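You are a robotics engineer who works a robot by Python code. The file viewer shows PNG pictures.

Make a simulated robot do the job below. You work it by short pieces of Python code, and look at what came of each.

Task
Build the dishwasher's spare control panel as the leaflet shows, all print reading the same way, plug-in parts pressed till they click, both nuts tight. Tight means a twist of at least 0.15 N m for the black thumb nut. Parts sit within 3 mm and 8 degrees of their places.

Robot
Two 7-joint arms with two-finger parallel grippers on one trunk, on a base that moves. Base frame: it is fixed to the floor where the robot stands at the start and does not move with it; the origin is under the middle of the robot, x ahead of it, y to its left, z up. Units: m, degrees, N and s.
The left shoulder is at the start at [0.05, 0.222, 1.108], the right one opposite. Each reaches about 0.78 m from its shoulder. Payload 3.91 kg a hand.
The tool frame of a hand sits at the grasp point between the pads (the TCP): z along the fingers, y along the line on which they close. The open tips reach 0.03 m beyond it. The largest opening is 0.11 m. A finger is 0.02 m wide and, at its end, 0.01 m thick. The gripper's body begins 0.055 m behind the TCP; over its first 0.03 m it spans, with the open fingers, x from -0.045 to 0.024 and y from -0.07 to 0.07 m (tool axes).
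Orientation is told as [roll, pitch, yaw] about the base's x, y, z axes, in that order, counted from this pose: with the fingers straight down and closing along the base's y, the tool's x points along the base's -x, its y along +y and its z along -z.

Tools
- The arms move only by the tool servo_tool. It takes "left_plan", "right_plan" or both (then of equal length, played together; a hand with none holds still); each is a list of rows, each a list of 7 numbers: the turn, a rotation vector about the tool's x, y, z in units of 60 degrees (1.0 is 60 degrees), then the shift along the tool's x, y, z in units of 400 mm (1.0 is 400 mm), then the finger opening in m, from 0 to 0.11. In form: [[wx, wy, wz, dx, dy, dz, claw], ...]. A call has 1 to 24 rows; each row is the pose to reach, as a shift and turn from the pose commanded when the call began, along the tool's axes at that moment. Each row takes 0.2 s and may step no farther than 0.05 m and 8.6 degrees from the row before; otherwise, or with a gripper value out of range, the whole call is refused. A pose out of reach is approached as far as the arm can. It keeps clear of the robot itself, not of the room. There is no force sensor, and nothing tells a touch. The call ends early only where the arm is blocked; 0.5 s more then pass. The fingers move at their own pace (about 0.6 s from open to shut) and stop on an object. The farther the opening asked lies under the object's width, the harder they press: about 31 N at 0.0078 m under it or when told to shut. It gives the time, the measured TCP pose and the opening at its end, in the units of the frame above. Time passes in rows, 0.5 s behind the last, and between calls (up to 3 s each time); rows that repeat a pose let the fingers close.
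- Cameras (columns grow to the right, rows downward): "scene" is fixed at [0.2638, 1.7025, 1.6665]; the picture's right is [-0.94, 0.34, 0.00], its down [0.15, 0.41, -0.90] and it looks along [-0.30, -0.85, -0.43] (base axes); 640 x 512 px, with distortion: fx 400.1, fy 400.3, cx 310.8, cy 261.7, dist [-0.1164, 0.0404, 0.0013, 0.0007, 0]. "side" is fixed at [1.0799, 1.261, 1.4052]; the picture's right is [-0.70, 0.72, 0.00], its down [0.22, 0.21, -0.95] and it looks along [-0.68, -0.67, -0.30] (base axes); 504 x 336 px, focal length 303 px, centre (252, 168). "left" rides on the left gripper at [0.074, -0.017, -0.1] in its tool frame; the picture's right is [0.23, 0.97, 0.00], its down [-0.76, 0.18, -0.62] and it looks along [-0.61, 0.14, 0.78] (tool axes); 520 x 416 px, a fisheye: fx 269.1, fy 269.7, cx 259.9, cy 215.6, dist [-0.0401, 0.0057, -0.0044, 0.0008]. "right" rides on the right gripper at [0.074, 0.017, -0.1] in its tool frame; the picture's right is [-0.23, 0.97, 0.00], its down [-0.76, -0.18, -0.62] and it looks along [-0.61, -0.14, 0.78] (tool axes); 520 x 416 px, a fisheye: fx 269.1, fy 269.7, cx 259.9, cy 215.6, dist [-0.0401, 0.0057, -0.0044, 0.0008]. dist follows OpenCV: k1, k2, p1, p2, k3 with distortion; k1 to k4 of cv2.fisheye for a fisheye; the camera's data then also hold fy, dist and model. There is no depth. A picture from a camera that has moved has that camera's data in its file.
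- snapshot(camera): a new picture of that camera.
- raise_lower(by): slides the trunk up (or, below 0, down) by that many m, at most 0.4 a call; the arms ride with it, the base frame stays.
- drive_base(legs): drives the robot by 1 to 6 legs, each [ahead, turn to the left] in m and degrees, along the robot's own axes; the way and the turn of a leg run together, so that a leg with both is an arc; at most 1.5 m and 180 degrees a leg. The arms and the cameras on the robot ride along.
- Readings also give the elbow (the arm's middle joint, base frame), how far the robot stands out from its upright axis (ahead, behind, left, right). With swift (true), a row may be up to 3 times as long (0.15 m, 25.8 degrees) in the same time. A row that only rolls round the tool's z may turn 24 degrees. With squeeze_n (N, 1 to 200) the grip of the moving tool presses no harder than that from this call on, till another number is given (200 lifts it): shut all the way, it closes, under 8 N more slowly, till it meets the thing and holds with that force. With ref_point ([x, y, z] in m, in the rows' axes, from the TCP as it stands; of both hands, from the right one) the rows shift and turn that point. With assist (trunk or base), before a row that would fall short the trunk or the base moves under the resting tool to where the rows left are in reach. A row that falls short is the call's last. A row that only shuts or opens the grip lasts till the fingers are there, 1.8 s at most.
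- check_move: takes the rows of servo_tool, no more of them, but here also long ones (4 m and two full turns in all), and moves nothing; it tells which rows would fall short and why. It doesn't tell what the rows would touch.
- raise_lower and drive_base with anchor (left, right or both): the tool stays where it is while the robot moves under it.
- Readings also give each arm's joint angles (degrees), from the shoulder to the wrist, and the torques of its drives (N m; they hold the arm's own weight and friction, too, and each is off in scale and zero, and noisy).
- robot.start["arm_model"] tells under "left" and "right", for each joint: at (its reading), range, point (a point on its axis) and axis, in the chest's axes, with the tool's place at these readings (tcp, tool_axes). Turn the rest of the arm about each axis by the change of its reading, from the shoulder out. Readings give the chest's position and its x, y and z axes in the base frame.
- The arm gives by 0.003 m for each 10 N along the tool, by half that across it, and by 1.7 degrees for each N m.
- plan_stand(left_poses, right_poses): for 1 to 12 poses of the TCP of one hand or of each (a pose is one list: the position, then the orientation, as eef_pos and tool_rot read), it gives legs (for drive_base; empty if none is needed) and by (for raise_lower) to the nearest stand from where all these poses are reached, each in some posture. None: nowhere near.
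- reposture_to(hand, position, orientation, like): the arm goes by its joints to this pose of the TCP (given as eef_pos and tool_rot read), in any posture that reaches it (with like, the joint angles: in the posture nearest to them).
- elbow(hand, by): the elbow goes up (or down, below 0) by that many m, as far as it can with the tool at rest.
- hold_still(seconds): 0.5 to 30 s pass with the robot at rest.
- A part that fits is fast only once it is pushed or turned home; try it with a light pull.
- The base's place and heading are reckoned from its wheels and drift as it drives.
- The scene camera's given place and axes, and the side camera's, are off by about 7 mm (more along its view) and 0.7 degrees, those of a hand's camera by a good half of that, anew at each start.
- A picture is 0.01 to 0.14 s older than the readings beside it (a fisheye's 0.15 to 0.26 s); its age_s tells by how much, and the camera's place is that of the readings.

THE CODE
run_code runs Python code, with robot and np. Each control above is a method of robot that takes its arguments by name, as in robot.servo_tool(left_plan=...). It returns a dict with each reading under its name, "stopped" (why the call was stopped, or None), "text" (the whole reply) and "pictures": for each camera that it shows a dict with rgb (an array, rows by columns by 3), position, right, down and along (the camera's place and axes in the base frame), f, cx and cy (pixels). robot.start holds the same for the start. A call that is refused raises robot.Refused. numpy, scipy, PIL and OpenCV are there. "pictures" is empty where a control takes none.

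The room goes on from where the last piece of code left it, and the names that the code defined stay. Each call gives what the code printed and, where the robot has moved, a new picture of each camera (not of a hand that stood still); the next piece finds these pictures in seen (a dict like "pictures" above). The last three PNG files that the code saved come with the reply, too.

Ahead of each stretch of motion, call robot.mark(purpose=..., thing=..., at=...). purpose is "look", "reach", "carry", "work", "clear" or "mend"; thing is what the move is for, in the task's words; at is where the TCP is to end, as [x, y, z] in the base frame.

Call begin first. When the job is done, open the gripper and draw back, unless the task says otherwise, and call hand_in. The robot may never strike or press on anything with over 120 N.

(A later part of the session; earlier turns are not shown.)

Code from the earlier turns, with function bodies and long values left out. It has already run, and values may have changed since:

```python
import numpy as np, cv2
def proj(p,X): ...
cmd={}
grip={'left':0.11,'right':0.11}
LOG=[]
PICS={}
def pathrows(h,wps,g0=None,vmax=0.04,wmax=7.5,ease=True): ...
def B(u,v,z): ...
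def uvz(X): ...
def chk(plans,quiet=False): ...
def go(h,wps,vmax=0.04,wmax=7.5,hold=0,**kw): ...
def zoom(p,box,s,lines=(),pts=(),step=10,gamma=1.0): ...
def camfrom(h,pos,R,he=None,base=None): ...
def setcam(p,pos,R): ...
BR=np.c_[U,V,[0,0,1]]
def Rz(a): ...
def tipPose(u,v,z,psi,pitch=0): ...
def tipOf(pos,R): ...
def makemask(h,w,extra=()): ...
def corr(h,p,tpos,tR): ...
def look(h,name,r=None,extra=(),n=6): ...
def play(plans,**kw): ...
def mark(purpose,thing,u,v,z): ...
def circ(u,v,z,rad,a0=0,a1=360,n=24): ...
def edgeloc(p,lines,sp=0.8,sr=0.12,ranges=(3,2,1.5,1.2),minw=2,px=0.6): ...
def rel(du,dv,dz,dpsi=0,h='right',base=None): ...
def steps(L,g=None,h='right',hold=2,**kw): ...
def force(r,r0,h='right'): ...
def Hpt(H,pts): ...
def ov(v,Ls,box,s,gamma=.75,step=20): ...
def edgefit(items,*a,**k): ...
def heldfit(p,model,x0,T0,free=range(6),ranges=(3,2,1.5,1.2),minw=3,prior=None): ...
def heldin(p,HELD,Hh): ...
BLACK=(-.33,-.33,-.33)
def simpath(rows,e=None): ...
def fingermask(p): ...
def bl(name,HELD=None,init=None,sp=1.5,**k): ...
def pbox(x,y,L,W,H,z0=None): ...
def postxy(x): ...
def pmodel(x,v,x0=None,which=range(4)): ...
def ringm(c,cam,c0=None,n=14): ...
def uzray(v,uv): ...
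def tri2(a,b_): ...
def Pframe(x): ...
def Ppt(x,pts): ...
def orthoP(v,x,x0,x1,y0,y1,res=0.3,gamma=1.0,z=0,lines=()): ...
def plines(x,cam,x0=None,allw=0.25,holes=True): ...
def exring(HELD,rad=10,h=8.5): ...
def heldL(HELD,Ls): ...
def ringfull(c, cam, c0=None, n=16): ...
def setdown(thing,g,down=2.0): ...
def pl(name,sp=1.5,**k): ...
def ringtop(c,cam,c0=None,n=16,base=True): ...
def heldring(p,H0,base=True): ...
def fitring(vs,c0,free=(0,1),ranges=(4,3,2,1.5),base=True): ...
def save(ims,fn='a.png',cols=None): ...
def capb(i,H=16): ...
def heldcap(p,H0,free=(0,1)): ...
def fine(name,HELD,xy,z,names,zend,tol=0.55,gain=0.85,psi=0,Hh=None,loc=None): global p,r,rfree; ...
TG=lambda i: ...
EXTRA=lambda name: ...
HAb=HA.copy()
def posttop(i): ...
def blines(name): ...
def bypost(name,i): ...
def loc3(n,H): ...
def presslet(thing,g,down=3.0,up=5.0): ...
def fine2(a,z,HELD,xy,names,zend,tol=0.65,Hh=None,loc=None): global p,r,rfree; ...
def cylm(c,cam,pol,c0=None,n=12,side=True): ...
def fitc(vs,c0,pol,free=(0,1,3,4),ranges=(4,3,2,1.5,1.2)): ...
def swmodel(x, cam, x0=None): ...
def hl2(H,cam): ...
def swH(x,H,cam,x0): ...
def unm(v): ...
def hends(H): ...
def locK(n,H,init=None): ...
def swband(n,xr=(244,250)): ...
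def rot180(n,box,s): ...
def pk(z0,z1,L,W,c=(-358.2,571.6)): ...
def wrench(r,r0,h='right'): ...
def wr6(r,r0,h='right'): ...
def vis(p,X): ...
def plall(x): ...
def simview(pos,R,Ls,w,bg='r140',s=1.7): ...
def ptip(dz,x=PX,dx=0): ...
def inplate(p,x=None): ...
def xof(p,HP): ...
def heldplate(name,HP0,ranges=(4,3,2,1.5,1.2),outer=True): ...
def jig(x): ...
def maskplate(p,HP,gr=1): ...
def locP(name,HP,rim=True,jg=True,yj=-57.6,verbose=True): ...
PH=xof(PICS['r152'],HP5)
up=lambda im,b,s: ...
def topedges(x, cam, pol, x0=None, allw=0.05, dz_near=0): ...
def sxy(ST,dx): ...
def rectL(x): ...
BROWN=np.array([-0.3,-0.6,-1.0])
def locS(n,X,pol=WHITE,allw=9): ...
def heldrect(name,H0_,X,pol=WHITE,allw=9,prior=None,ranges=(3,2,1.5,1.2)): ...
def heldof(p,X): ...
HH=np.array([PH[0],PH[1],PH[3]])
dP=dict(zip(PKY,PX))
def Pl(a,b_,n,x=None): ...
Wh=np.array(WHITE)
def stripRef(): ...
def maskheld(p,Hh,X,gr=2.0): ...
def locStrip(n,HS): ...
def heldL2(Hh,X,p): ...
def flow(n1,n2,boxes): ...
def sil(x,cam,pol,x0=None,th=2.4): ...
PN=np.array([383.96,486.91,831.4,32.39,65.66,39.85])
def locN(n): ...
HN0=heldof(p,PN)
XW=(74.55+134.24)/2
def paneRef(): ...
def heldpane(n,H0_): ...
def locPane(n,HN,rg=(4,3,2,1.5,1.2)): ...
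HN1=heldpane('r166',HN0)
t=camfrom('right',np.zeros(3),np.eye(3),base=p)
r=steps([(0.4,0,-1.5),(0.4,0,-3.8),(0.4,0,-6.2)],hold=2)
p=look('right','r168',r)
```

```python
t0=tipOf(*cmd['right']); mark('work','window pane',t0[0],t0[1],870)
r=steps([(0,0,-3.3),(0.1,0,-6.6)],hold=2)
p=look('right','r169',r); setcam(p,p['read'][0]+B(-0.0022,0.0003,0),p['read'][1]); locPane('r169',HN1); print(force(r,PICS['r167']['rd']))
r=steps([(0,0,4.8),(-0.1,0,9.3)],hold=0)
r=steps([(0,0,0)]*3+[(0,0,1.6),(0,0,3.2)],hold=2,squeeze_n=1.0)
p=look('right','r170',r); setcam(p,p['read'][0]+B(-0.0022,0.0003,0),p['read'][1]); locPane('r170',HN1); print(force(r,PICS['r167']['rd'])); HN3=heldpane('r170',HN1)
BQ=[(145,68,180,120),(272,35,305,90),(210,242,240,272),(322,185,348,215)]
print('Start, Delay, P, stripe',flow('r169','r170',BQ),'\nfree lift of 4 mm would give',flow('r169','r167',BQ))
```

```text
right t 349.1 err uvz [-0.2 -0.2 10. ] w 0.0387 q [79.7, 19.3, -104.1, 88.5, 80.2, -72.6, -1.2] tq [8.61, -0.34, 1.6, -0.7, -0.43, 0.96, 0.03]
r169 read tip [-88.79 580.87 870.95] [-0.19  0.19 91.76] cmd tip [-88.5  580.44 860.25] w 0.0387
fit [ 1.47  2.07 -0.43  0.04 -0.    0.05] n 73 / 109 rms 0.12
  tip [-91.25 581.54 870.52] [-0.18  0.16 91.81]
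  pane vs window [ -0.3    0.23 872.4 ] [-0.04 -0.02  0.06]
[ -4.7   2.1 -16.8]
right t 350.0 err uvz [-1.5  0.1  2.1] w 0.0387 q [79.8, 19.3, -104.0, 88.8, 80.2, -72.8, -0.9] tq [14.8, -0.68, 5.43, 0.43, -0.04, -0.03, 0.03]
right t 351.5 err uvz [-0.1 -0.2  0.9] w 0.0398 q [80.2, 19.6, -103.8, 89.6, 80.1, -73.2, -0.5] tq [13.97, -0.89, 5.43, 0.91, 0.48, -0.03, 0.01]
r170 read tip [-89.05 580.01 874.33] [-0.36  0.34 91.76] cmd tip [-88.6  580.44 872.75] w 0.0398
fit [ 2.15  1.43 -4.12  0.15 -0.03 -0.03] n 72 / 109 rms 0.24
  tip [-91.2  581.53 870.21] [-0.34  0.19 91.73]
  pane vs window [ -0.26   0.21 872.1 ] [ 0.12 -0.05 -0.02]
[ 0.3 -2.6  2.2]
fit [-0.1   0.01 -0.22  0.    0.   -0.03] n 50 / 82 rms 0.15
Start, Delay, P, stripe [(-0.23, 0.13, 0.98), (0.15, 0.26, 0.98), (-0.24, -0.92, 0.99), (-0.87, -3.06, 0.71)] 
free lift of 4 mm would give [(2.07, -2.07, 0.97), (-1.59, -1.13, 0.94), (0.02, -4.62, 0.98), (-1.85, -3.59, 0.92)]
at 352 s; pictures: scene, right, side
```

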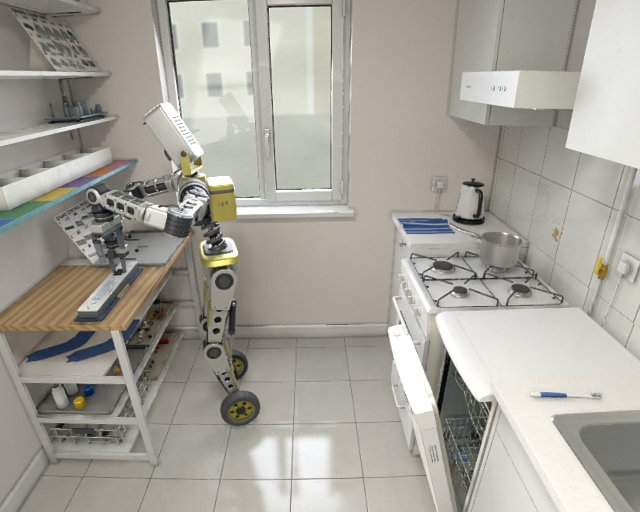

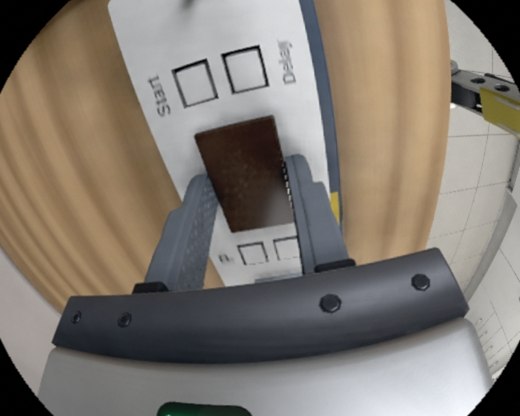

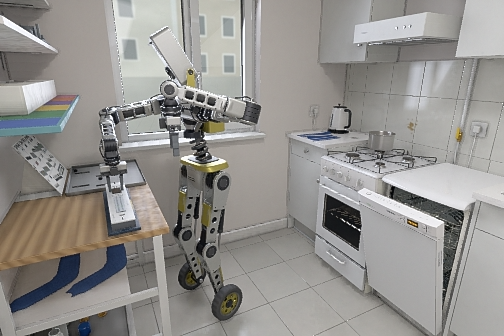

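```python
t0=tipOf(*cmd['right'])
steps([(0,0,-2.2),(0,0,-4.4)],hold=1)
mark('clear','window pane',t0[0],t0[1],895)
r=steps([(0,0,0.5)],g=0.046,hold=1,squeeze_n=200)
p=look('right','r171',r); setcam(p,p['read'][0]+B(-0.0022,0.0003,0),p['read'][1]); locPane('r171',HN1); print(flow('r169','r171',BQ))
for nm,X in (('near',B(.2636,.6536,.8368)),('far',B(.484,.791,.8368))):
    L=[(round(vis(q,X)[1]),n) for n,q in PICS.items() if 'pose' in q and vis(q,X)[0]]
    print(nm,sorted(L)[:14])
t0=tipOf(*cmd['right']); NA=np.array([263.6,653.6,836.8])
wps=[(*tipPose(t0[0],t0[1],893,95),0.044),(*tipPose(-40,590,915,110),0.04),(*tipPose(60,610,915,135),0.036),(*tipPose(230,648,885,170),0.031),(*tipPose(NA[0]-2,NA[1]-1,868,175),0.030),(*tipPose(NA[0]-1,NA[1]-1,850,175),0.030)]
rows=pathrows('right',wps,vmax=0.04); print(len(rows),chk({'right':rows}))
cR=uvz(Ppt(PH,(207.2,0,0))[0])*1e3; print(cR)
rows2=rows+[(*tipPose(*w),0.02) for w in((263,653,829,175),(240,650,880,190),(150,620,905,220),(60,595,910,245),(cR[0],cR[1],905,255),(cR[0],cR[1],873,255))]
for (q,err,el,wr),rw_ in list(zip(simpath(rows2),rows2))[-8:]: print(tipOf(*rw_[:2]).round(0),q.round(0),np.round(err,3),el.round(0),wr.round(0))
```

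```text
right t 352.2 err uvz [-0.9  0.3  2.3] w 0.0398 q [79.7, 19.2, -103.9, 88.8, 80.0, -72.9, -0.9] tq [13.91, -0.8, 5.34, 0.08, 0.13, 0.07, -0.01]
right t 353.0 err uvz [-2.4  0.   2.4] w 0.0456 q [79.8, 19.3, -103.8, 88.8, 80.1, -73.0, -0.9] tq [14.27, 0.08, 4.87, 0.09, -0.06, 0.0, 0.02]
r171 read tip [-90.83 580.6  871.61] [-0.17  0.26 91.7 ] cmd tip [-88.6  580.44 868.85] w 0.0456
fit [ 0.93  0.48  0.13 -0.03  0.01  0.14] n 75 / 109 rms 0.13
  tip [-91.59 581.31 871.74] [-0.17  0.29 91.84]
  pane vs window [ -0.65   0.01 873.63] [-0.05 -0.15  0.09]
[(0.48, -0.89, 0.98), (-0.77, -0.4, 0.95), (-0.43, -1.56, 0.99), (7.0, -3.7, 0.46)]
near [(122, 'r40'), (147, 'r99'), (148, 'r39'), (156, 'r89'), (178, 'r88'), (180, 'r84'), (187, 'r30'), (196, 'r83'), (201, 'r26'), (211, 'r79'), (215, 'r142'), (217, 'r143'), (223, 'r78'), (229, 'r141')]
far [(227, 'r28'), (227, 'r29'), (234, 'r61'), (264, 'r30'), (288, 'r3'), (309, 'r1'), (342, 'r4'), (347, 'r68'), (349, 'r26'), (356, 'r7'), (366, 'r6b'), (406, 'r5'), (443, 'r78'), (674, 'r0')]
13 True
[ 12.0048 585.2887 869.5   ]
[260. 652. 869.] [  85.   73. -112.   99.   84.  -64. -129.] 0.002 [ 429.  458. 1217.] [ 260.  652. 1087.]
[263. 653. 850.] [  82.   72. -113.   97.   84.  -61. -130.] 0.001 [ 425.  462. 1212.] [ 263.  653. 1068.]
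[263. 653. 829.] [  80.   70. -114.   94.   83.  -57. -130.] 0.001 [ 419.  469. 1205.] [ 263.  653. 1047.]
[240. 650. 880.] [  86.   72. -111.  101.   84.  -66. -141.] 0.002 [ 425.  464. 1219.] [ 240.  650. 1098.]
[150. 620. 905.] [  89.   63. -111.  110.   82.  -70. -153.] 0.001 [ 391.  498. 1224.] [ 150.  620. 1123.]
[ 60. 595. 910.] [  89.   48. -109.  111.   82.  -71. -162.] 0.002 [ 327.  541. 1223.] [  60.  595. 1128.]
[ 12. 585. 905.] [  88.   39. -109.  107.   82.  -71. -167.] 0.001 [ 283.  558. 1218.] [  12.  585. 1123.]
[ 12. 585. 873.] [  84.   38. -110.  105.   79.  -68. -167.] 0.001 [ 277.  558. 1202.] [  12.  585. 1091.]
at 353 s; pictures: scene, right, side
```

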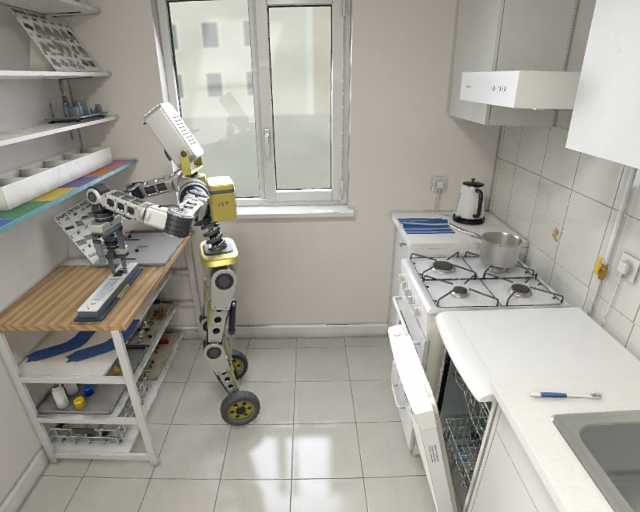

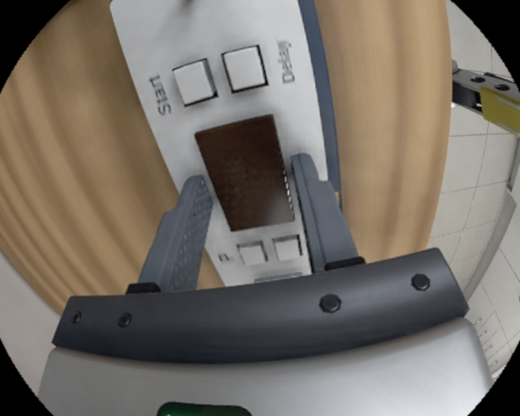

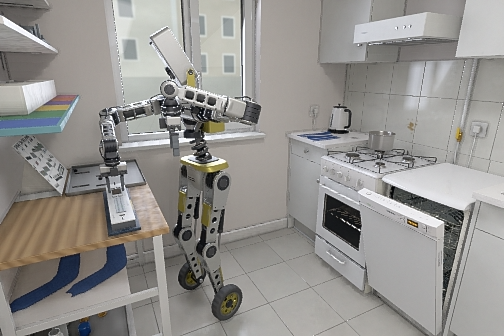

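```python
print(LOG[-1][1]['t'],tipOf(*cmd['right']).round(1),grip['right'],len(rows),tipOf(*rows[-1][:2]).round(1))
assert abs(LOG[-1][1]['t']-353.0)<0.2
play({'right':rows[:2]})
mark('reach','black thumb nut',NA[0],NA[1],829)
r=play({'right':rows[2:]+[rows[-1]]*2})
p=look('right','r172',r)
save([zoom('r172',(190,110,310,220),9,gamma=.5)],'a.png')
```

```text
353.0 [-88.6 580.4 868.8] 0.046 13 [262.6 652.6 850. ]
right t 354.2 err uvz [0.  0.5 1.2] w 0.0418 q [84.8, 24.6, -103.8, 95.2, 83.9, -74.7, -11.3] tq [14.01, -0.71, 5.29, -0.26, 0.03, -0.05, 0.05]
right t 356.8 err uvz [-1.2  1.3  1.5] w 0.0307 q [83.7, 71.8, -113.5, 96.3, 84.4, -60.8, -130.0] tq [9.14, 0.5, 4.69, -0.01, -0.14, 0.03, 0.02]
r172 read tip [261.29 654.17 851.6 ] [ -0.3    0.03 174.94] cmd tip [262.6 652.6 850. ] w 0.0307
at 357 s; pictures: scene, right, side, a.png
```

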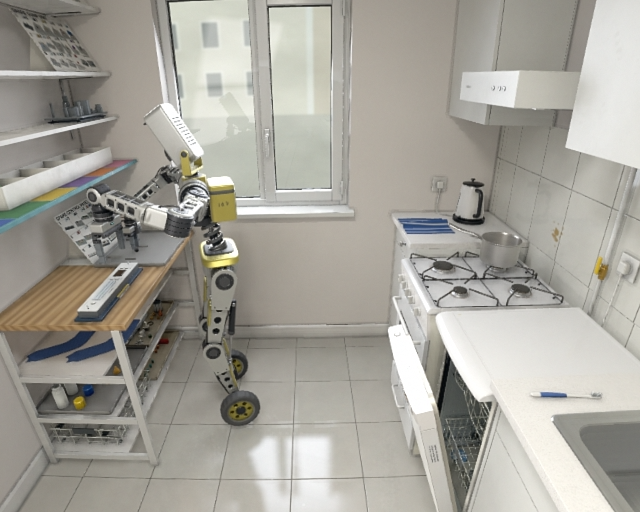

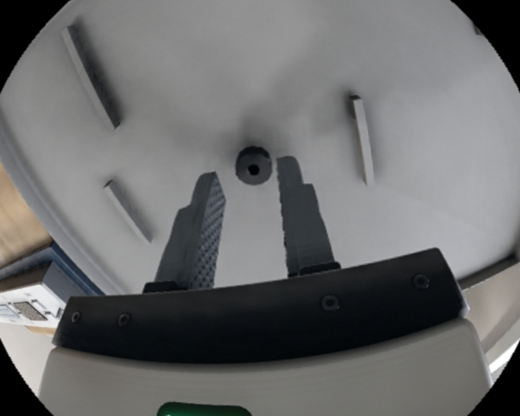

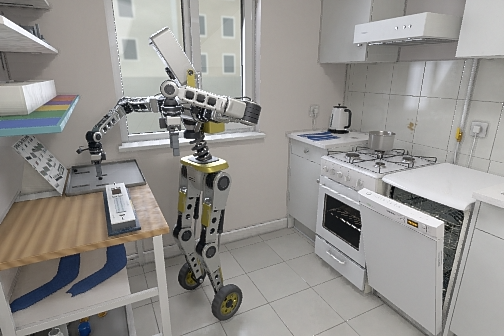

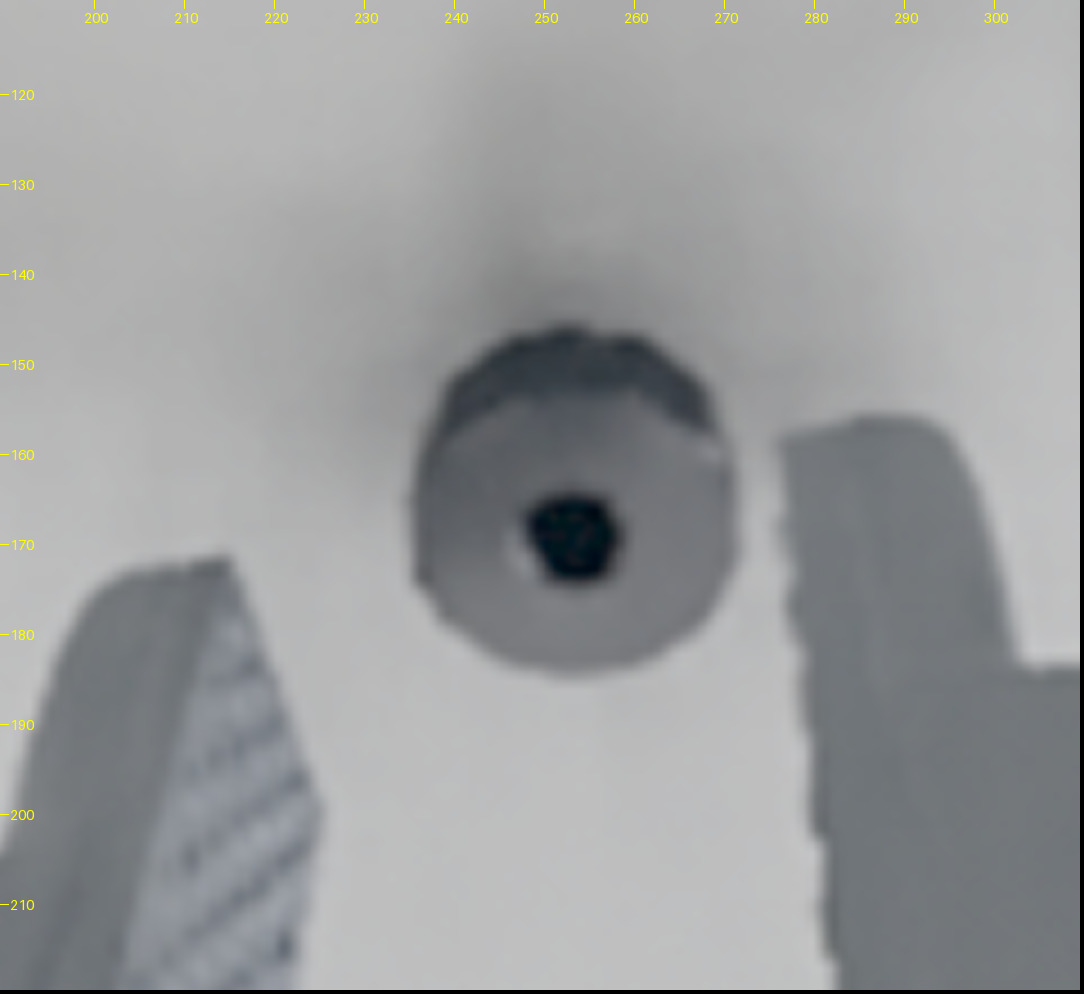

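```python
cN1=fitc(['r172','r141','r142','r143','r40','r39','r89'],[263.6,653.6,826.3,10.8,10.5],BLACK,free=(0,1,2,3,4))
cN2=fitc(['r172'],cN1,BLACK,free=(0,1,3,4))
def holem(c,cam): return [(circ(c[0],c[1],c[2],c[3],0,360,16),-np.array(BLACK))]
hN=edgefit([(p,lambda c:holem(c,p['position']))],np.array([cN2[0],cN2[1],cN2[2]+cN2[4],3.2]),[0,1,3],ranges=(2,1.5,1.2),minw=1)
print(BLACK)
save([ov('r172',cylm(cN2,p['position'],BLACK)+holem(hN,None),(220,130,290,200),12,step=10,gamma=.5)],'a.png')
```

```text
fit [262.74 653.23 829.4   10.86   9.41] n 182 / 218 rms 0.25
fit [262.7  653.31 829.4   10.87   9.12] n 26 / 34 rms 0.19
fit [262.83 652.79 838.52   3.58] n 16 / 16 rms 0.21
(-0.33, -0.33, -0.33)
at 357 s; pictures: a.png
```

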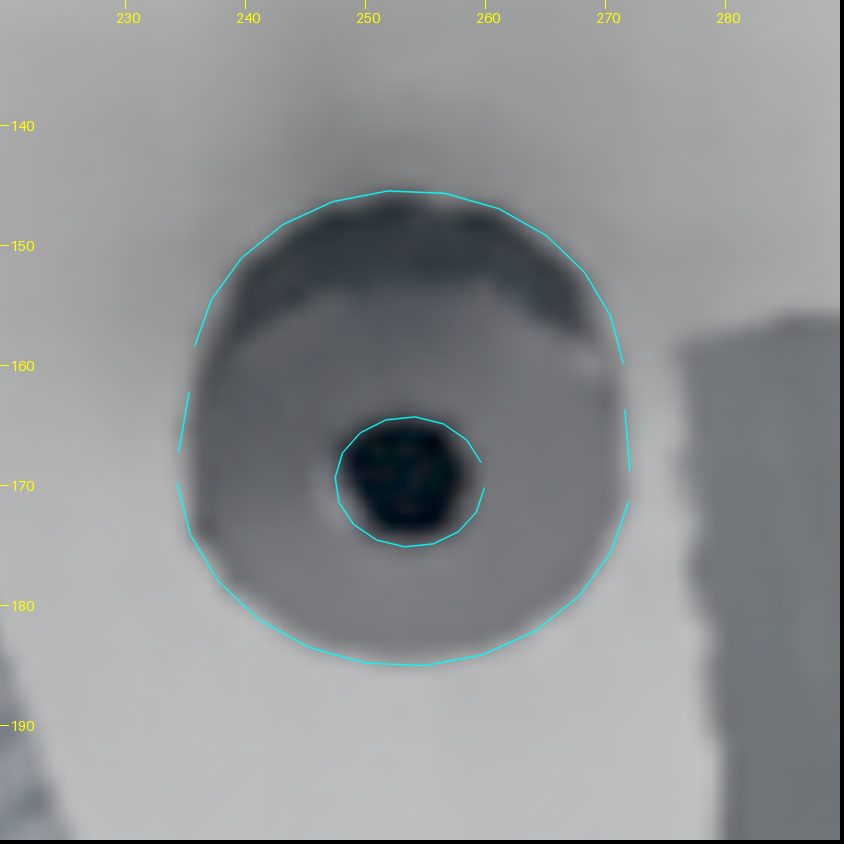

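```python
ims=[]
c826=fitc(['r172'],[262.5,652,826,11.1,9.5],BLACK,free=(0,1,3,4))
for n in ['r142','r141','r153','r155','r164','r40','r99','r89']:
    q=PICS[n]; c=proj(q,B(.2627,.6532,.833)[None])[0]
    if not(15<c[0]<505 and 15<c[1]<400): continue
    ims.append(ov(n,cylm(cN1,q['position'],BLACK),(c[0]-28,c[1]-28,c[0]+28,c[1]+28),8,step=20,gamma=.5))
save(ims,'a.png',4)
for ns in (['r172','r153','r154','r155','r156','r163','r164','r165'],['r172','r141','r142','r143'],['r172','r40','r39','r89','r99']):
    fitc(ns,cN1,BLACK,free=(0,1,2,3,4))
```

```text
fit [262.08 651.66 826.    11.13   9.32] n 26 / 34 rms 0.19
fit [262.43 652.73 827.58  10.84   9.79] n 221 / 272 rms 0.26
fit [262.68 653.41 829.31  10.84   9.69] n 112 / 136 rms 0.21
fit [262.77 653.18 829.41  10.88   9.04] n 111 / 140 rms 0.28
at 357 s; pictures: a.png
```

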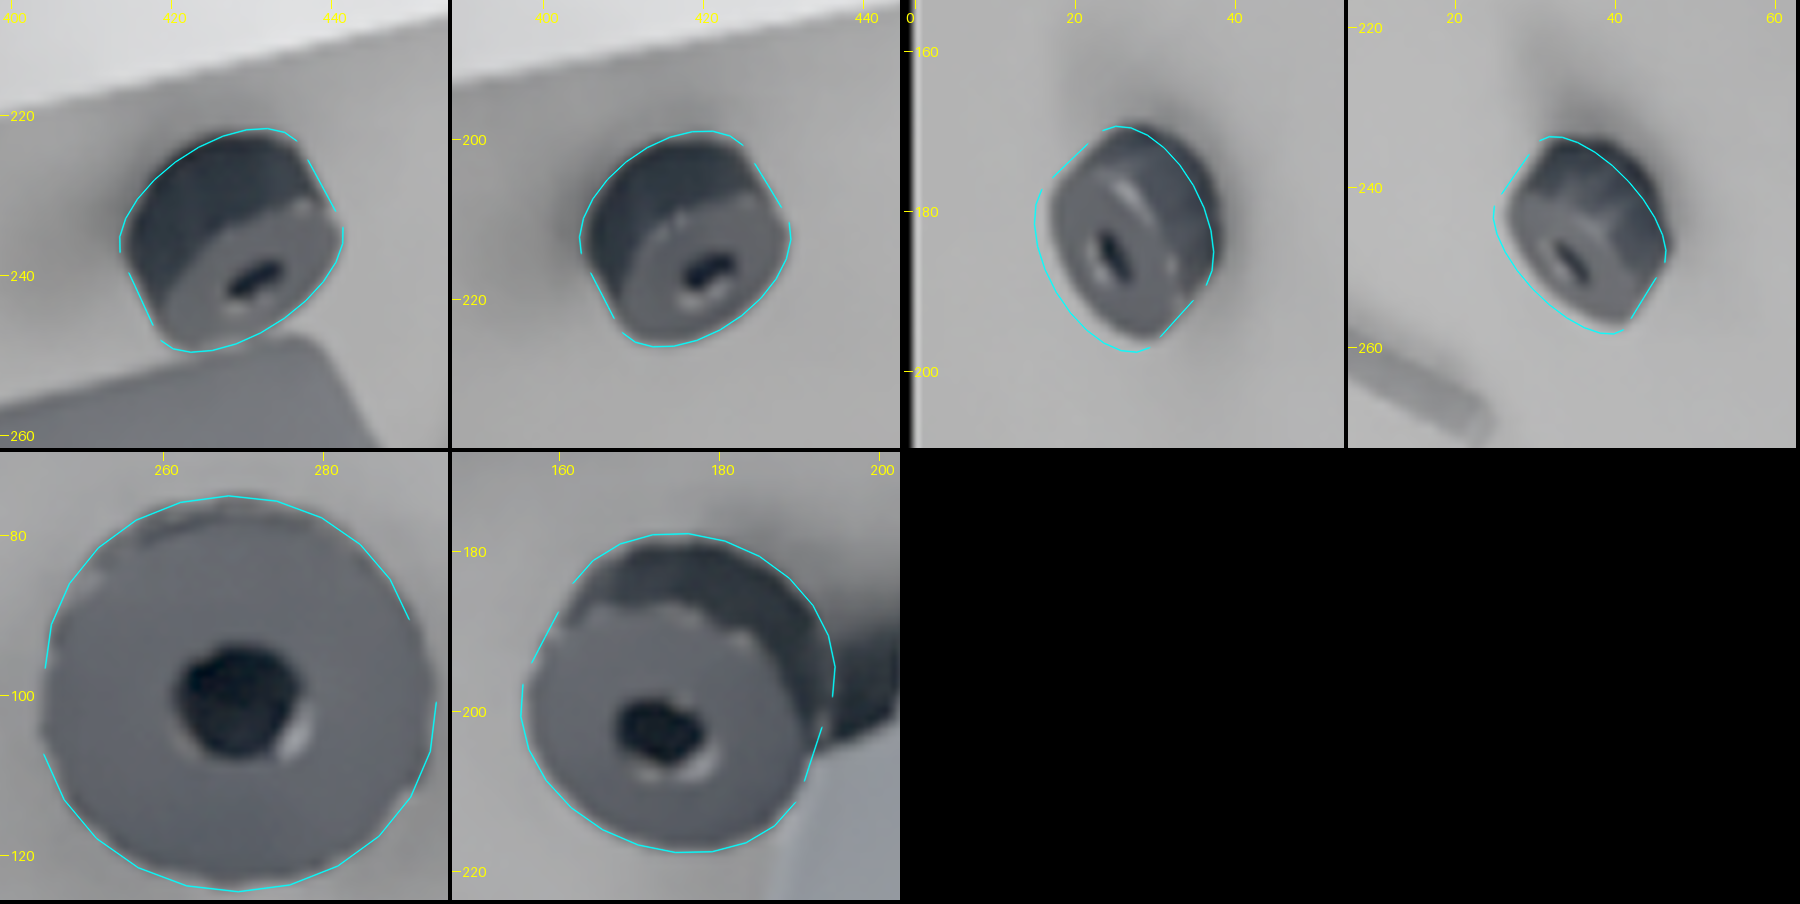

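```python
cN=fitc(['r172'],[262.4,652.4,827.2,11.0,9.4],BLACK,free=(0,1,3,4))
pos,R=corr('right',p,*tipPose(cN[0]+0.5,cN[1]-0.2,829.3,175))
r=go('right',[(pos,R,0.029)],vmax=0.01,hold=2)
p=look('right','r173',r)
def nutrel(n,c0,free=(0,1,2)):
    p=PICS[n]; q=fingermask(p); c0=np.array(c0,float)
    c=edgefit([(q,lambda c:cylm(c,q['position'],BLACK,c0))],c0,list(free),minw=2,ranges=(4,3,2,1.5,1.2))
    pos,R=p['pose']; t=R.T@(B(c[0]/1e3,c[1]/1e3,c[2]/1e3)-pos)*1e3; print('  nut bottom centre in tool',t.round(2)); return c,t
nutrel('r173',cN); nutrel('r173',cN,(0,1,3,4));
```

```text
fit [262.3  652.25 827.2   11.04   9.26] n 26 / 34 rms 0.19
right t 358.1 err uvz [-0.  -0.1  1.2] w 0.029 q [80.7, 70.4, -114.3, 94.9, 82.9, -57.6, -129.0] tq [10.01, 1.69, 4.49, -0.1, -0.04, 0.0, 0.0]
r173 read tip [263.93 649.93 829.54] [  0.26   0.1  174.9 ] cmd tip [264.11 650.48 827.7 ] w 0.029
fit [263.41 652.83 829.35  11.04   9.26] n 20 / 34 rms 0.15
  nut bottom centre in tool [ 2.85 -0.78 28.21]
fit [261.13 647.23 827.2   11.94   1.86] n 25 / 34 rms 0.13
  nut bottom centre in tool [-2.94 -2.56 30.35]
at 358 s; pictures: scene, right, side
```

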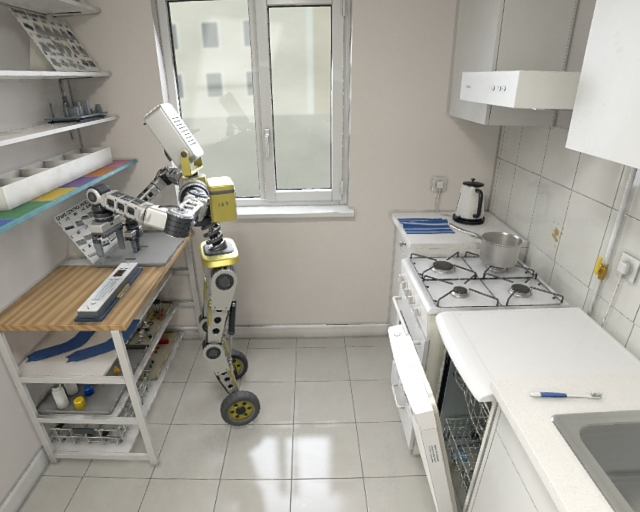

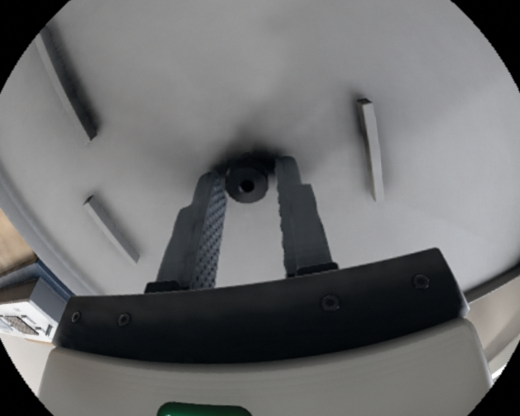

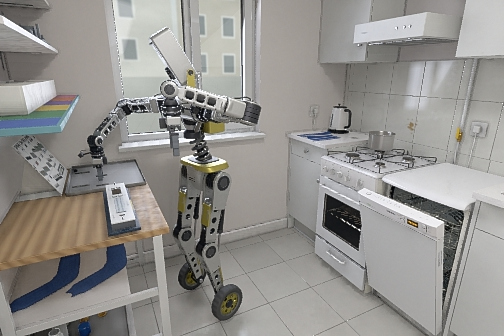

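```python
def nuttop(c,cam,c0):
    cc=uvz(cam)*1e3; a0=np.degrees(np.arctan2(cc[1]-c0[1],cc[0]-c0[0])); po=-np.array(BLACK)
    return [(circ(c[0],c[1],c[2],c[3],a0+95,a0+265,16),po),(circ(c[0],c[1],c[2]+c[5],c[4],0,360,12),po)]
q=PICS['r172']; NT0=np.array([cN[0],cN[1],cN[2]+cN[4],cN[3],3.58,0.])
NT=edgefit([(q,lambda c:nuttop(c,q['position'],NT0))],NT0,[0,1,3,4,5],minw=1,ranges=(2,1.5,1.2))
def nutrel(n,c0=None,free=(0,1),show=False):
    p=PICS[n]; q=fingermask(p); c0=NT if c0 is None else np.array(c0,float)
    c=edgefit([(q,lambda c:nuttop(c,q['position'],c0))],c0,list(free),minw=1,ranges=(3,2,1.5,1.2))
    pos,R=p['pose']; t=R.T@(B(c[0]/1e3,c[1]/1e3,c[2]/1e3)-pos)*1e3; print('  nut top centre in tool',t.round(2)); return c,t
c1,t1=nutrel('r173'); nutrel('r173',c1,(0,1,2))
save([ov('r173',nuttop(c1,p['position'],c1),(210,140,290,215),11,step=10,gamma=.5)],'a.png')
```

```text
fit [262.29 652.05 836.46  10.89   3.79   0.35] n 26 / 28 rms 0.17
fit [262.74 651.12 836.46  10.89   3.79   0.35] n 21 / 28 rms 0.19
  nut top centre in tool [ 1.1  -1.26 21.1 ]
fit [263.26 652.37 838.29  10.89   3.79   0.35] n 21 / 28 rms 0.17
  nut top centre in tool [ 2.39 -0.84 19.27]
at 358 s; pictures: a.png
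```

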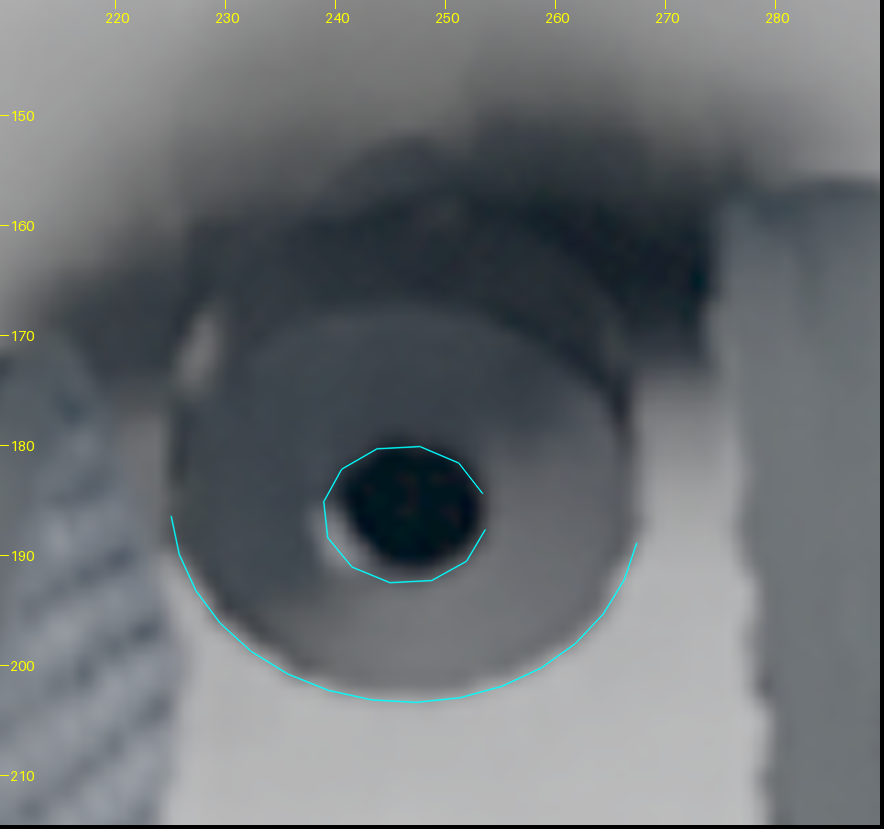

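```python
pos,R=rel(-1.3,1.5,0)
r=play({'right':[(pos,R,0.029),(pos,R,0.029),(pos,R,0.0),(pos,R,0.0)]})
p=look('right','r174',r); c1,t1=nutrel('r174'); nutrel('r174',c1,(0,1,2));
```

```text
right t 359.4 err uvz [-1.2  1.8  0.9] w 0.0207 q [80.5, 69.8, -114.2, 94.1, 83.3, -57.5, -129.3] tq [9.69, 1.34, 4.32, -0.37, -0.09, 0.04, 0.01]
r174 read tip [261.64 652.83 828.74] [  0.26   0.1  174.89] cmd tip [262.81 651.98 827.7 ] w 0.0207
fit [260.67 651.25 836.46  10.89   3.79   0.35] n 19 / 28 rms 0.17
  nut top centre in tool [-1.65 -0.79 20.29]
fit [260.82 651.67 837.07  10.89   3.79   0.35] n 19 / 28 rms 0.15
  nut top centre in tool [-1.22 -0.68 19.68]
at 359 s; pictures: scene, right, side
```

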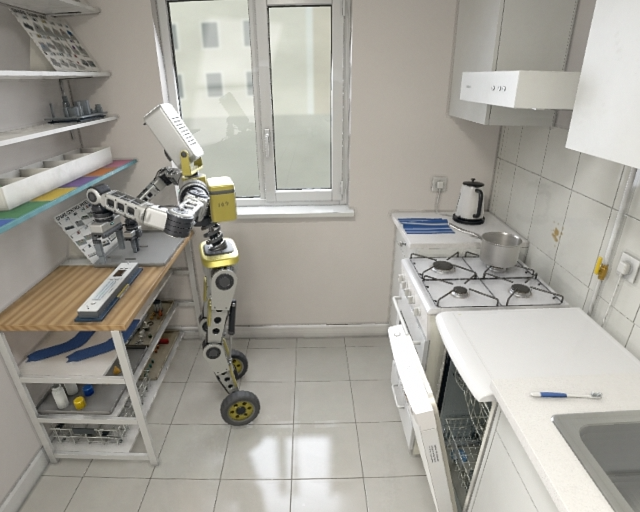

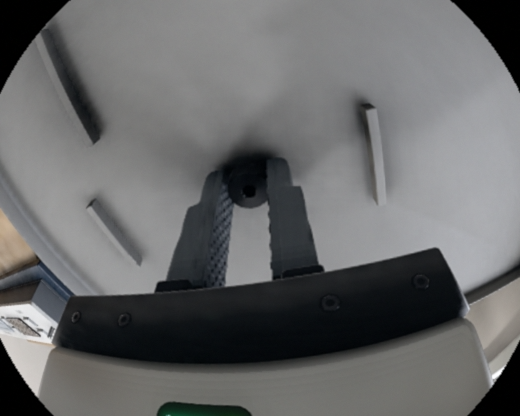

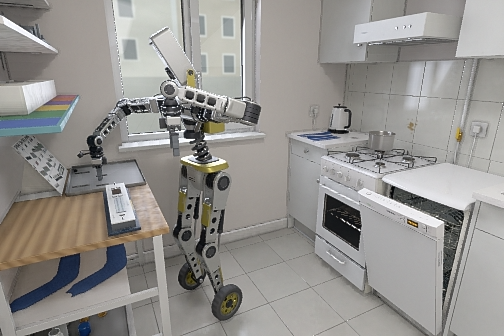

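```python
mark('carry','black thumb nut',cR[0],cR[1],883)
t0=tipOf(*cmd['right'])
wps=[(*tipPose(t0[0]-1,t0[1],850,177),0.0),(*tipPose(225,645,885,192),0.0),(*tipPose(120,612,912,225),0.0),(*tipPose(cR[0]+14,cR[1]+3,914,248),0.0),(*tipPose(cR[0]+1,cR[1],908,252),0.0)]
rows=pathrows('right',wps,vmax=0.035); rows+=[rows[-1]]*2
print(len(rows),chk({'right':rows}))
r=play({'right':rows})
p=look('right','r175',r)
save([ov('r175',plall(PH),(100,0,400,260),5,step=20)],'a.png')
```

```text
14 True
right t 362.4 err uvz [-4.1  1.1  1.1] w 0.0207 q [88.5, 39.0, -108.5, 106.9, 83.4, -71.4, -164.5] tq [12.55, 0.32, 4.85, 0.11, -0.11, 0.05, 0.05]
r175 read tip [  9.32 586.71 909.32] [  -0.46    0.43 -107.74] cmd tip [ 13.   585.29 908.  ] w 0.0207
at 362 s; pictures: scene, right, side, a.png
```

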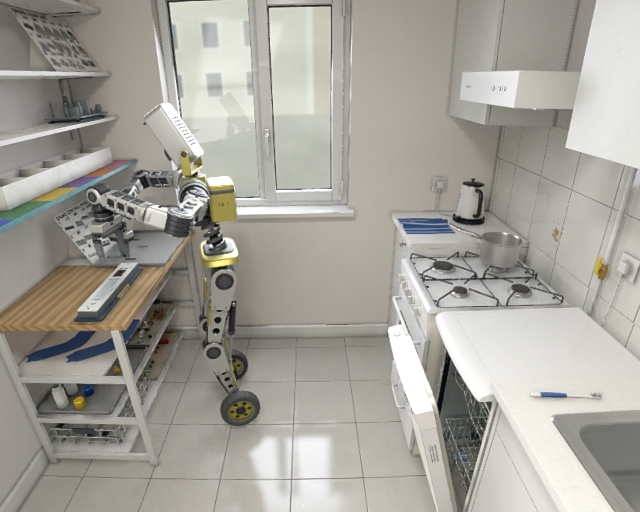

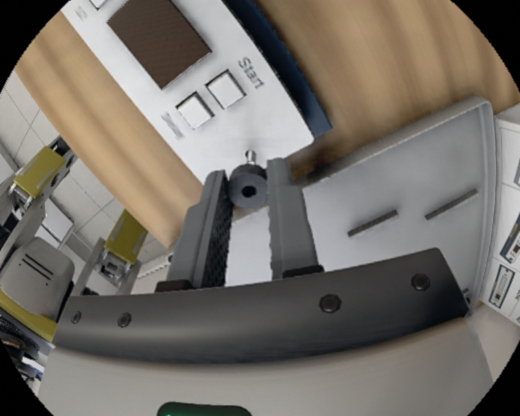

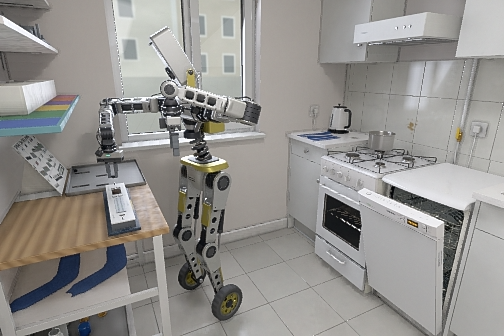

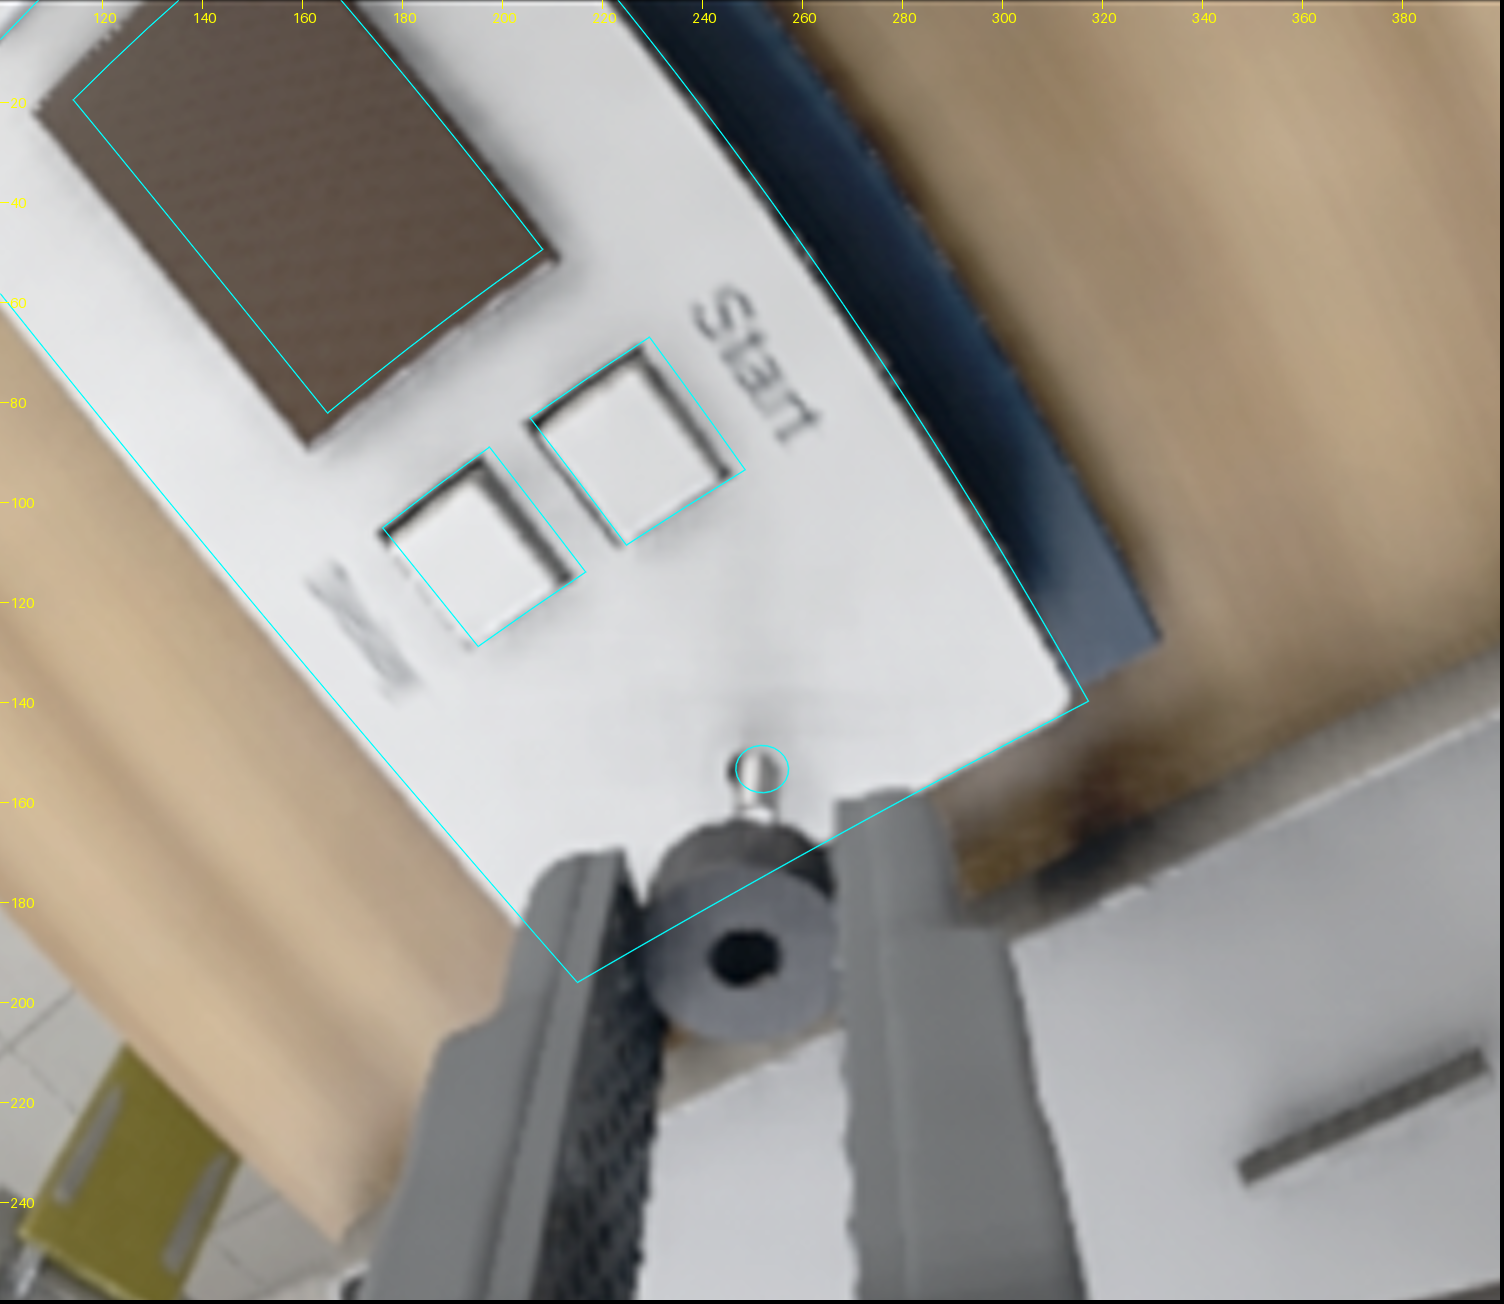

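```python
def endRef(s=1):
    W2=dP['W']/2; L2=dP['L']/2
    if s>0: return [(Pl((215,W2),(60,W2),40),-Wh),(Pl((60,-W2),(215,-W2),40),-Wh),(Pl((L2,-W2+6),(L2,W2-6),30),-Wh)]
    return [(Pl((-60,W2),(-215,W2),40),-Wh),(Pl((-215,-W2),(-60,-W2),40),-Wh),(Pl((-L2,W2-6),(-L2,-W2+6),30),-Wh)]
exN=[np.array([(13e-3*np.cos(a)-.001,13e-3*np.sin(a),z) for a in np.linspace(0,6.28,16) for z in(.018,.032)])]
def locEnd(n,s=1,rg=(4,3,2,1.5,1.2),nut=True):
    p=PICS[n]; p['mask']=makemask('right',p['w'],exN if nut else ()); edgeloc(p,endRef(s),sp=2,minw=3,ranges=rg)
locEnd('r175')
t=camfrom('right',np.zeros(3),np.eye(3),base=p)
def stud(c,z0=869.5,z1=883.5,rad=2.5):
    return [circ(c[0],c[1],z0,rad,0,359.9,20),circ(c[0],c[1],z1,rad,0,359.9,20)]
save([ov('r175',plall(PH)+stud(cR),(225,135,285,185),16,step=10,gamma=1),zoom('r175',(225,135,285,185),16),zoom('r175',(215,150,285,220),13,gamma=.6)],'a.png',2)
print(np.round(cR,2),uvz(Hpt(HAb,(207.4,0,869.5))[0])*1e3)
```

```text
fit [ 1.53 -0.35  0.68  0.01 -0.01  0.05] n 70 / 110 rms 0.1
  tip [  9.11 588.27 909.99] [  -0.46    0.44 -107.69]
[ 12.   585.29 869.5 ] [ 12.4318 585.2709 869.5   ]
at 362 s; pictures: a.png
```

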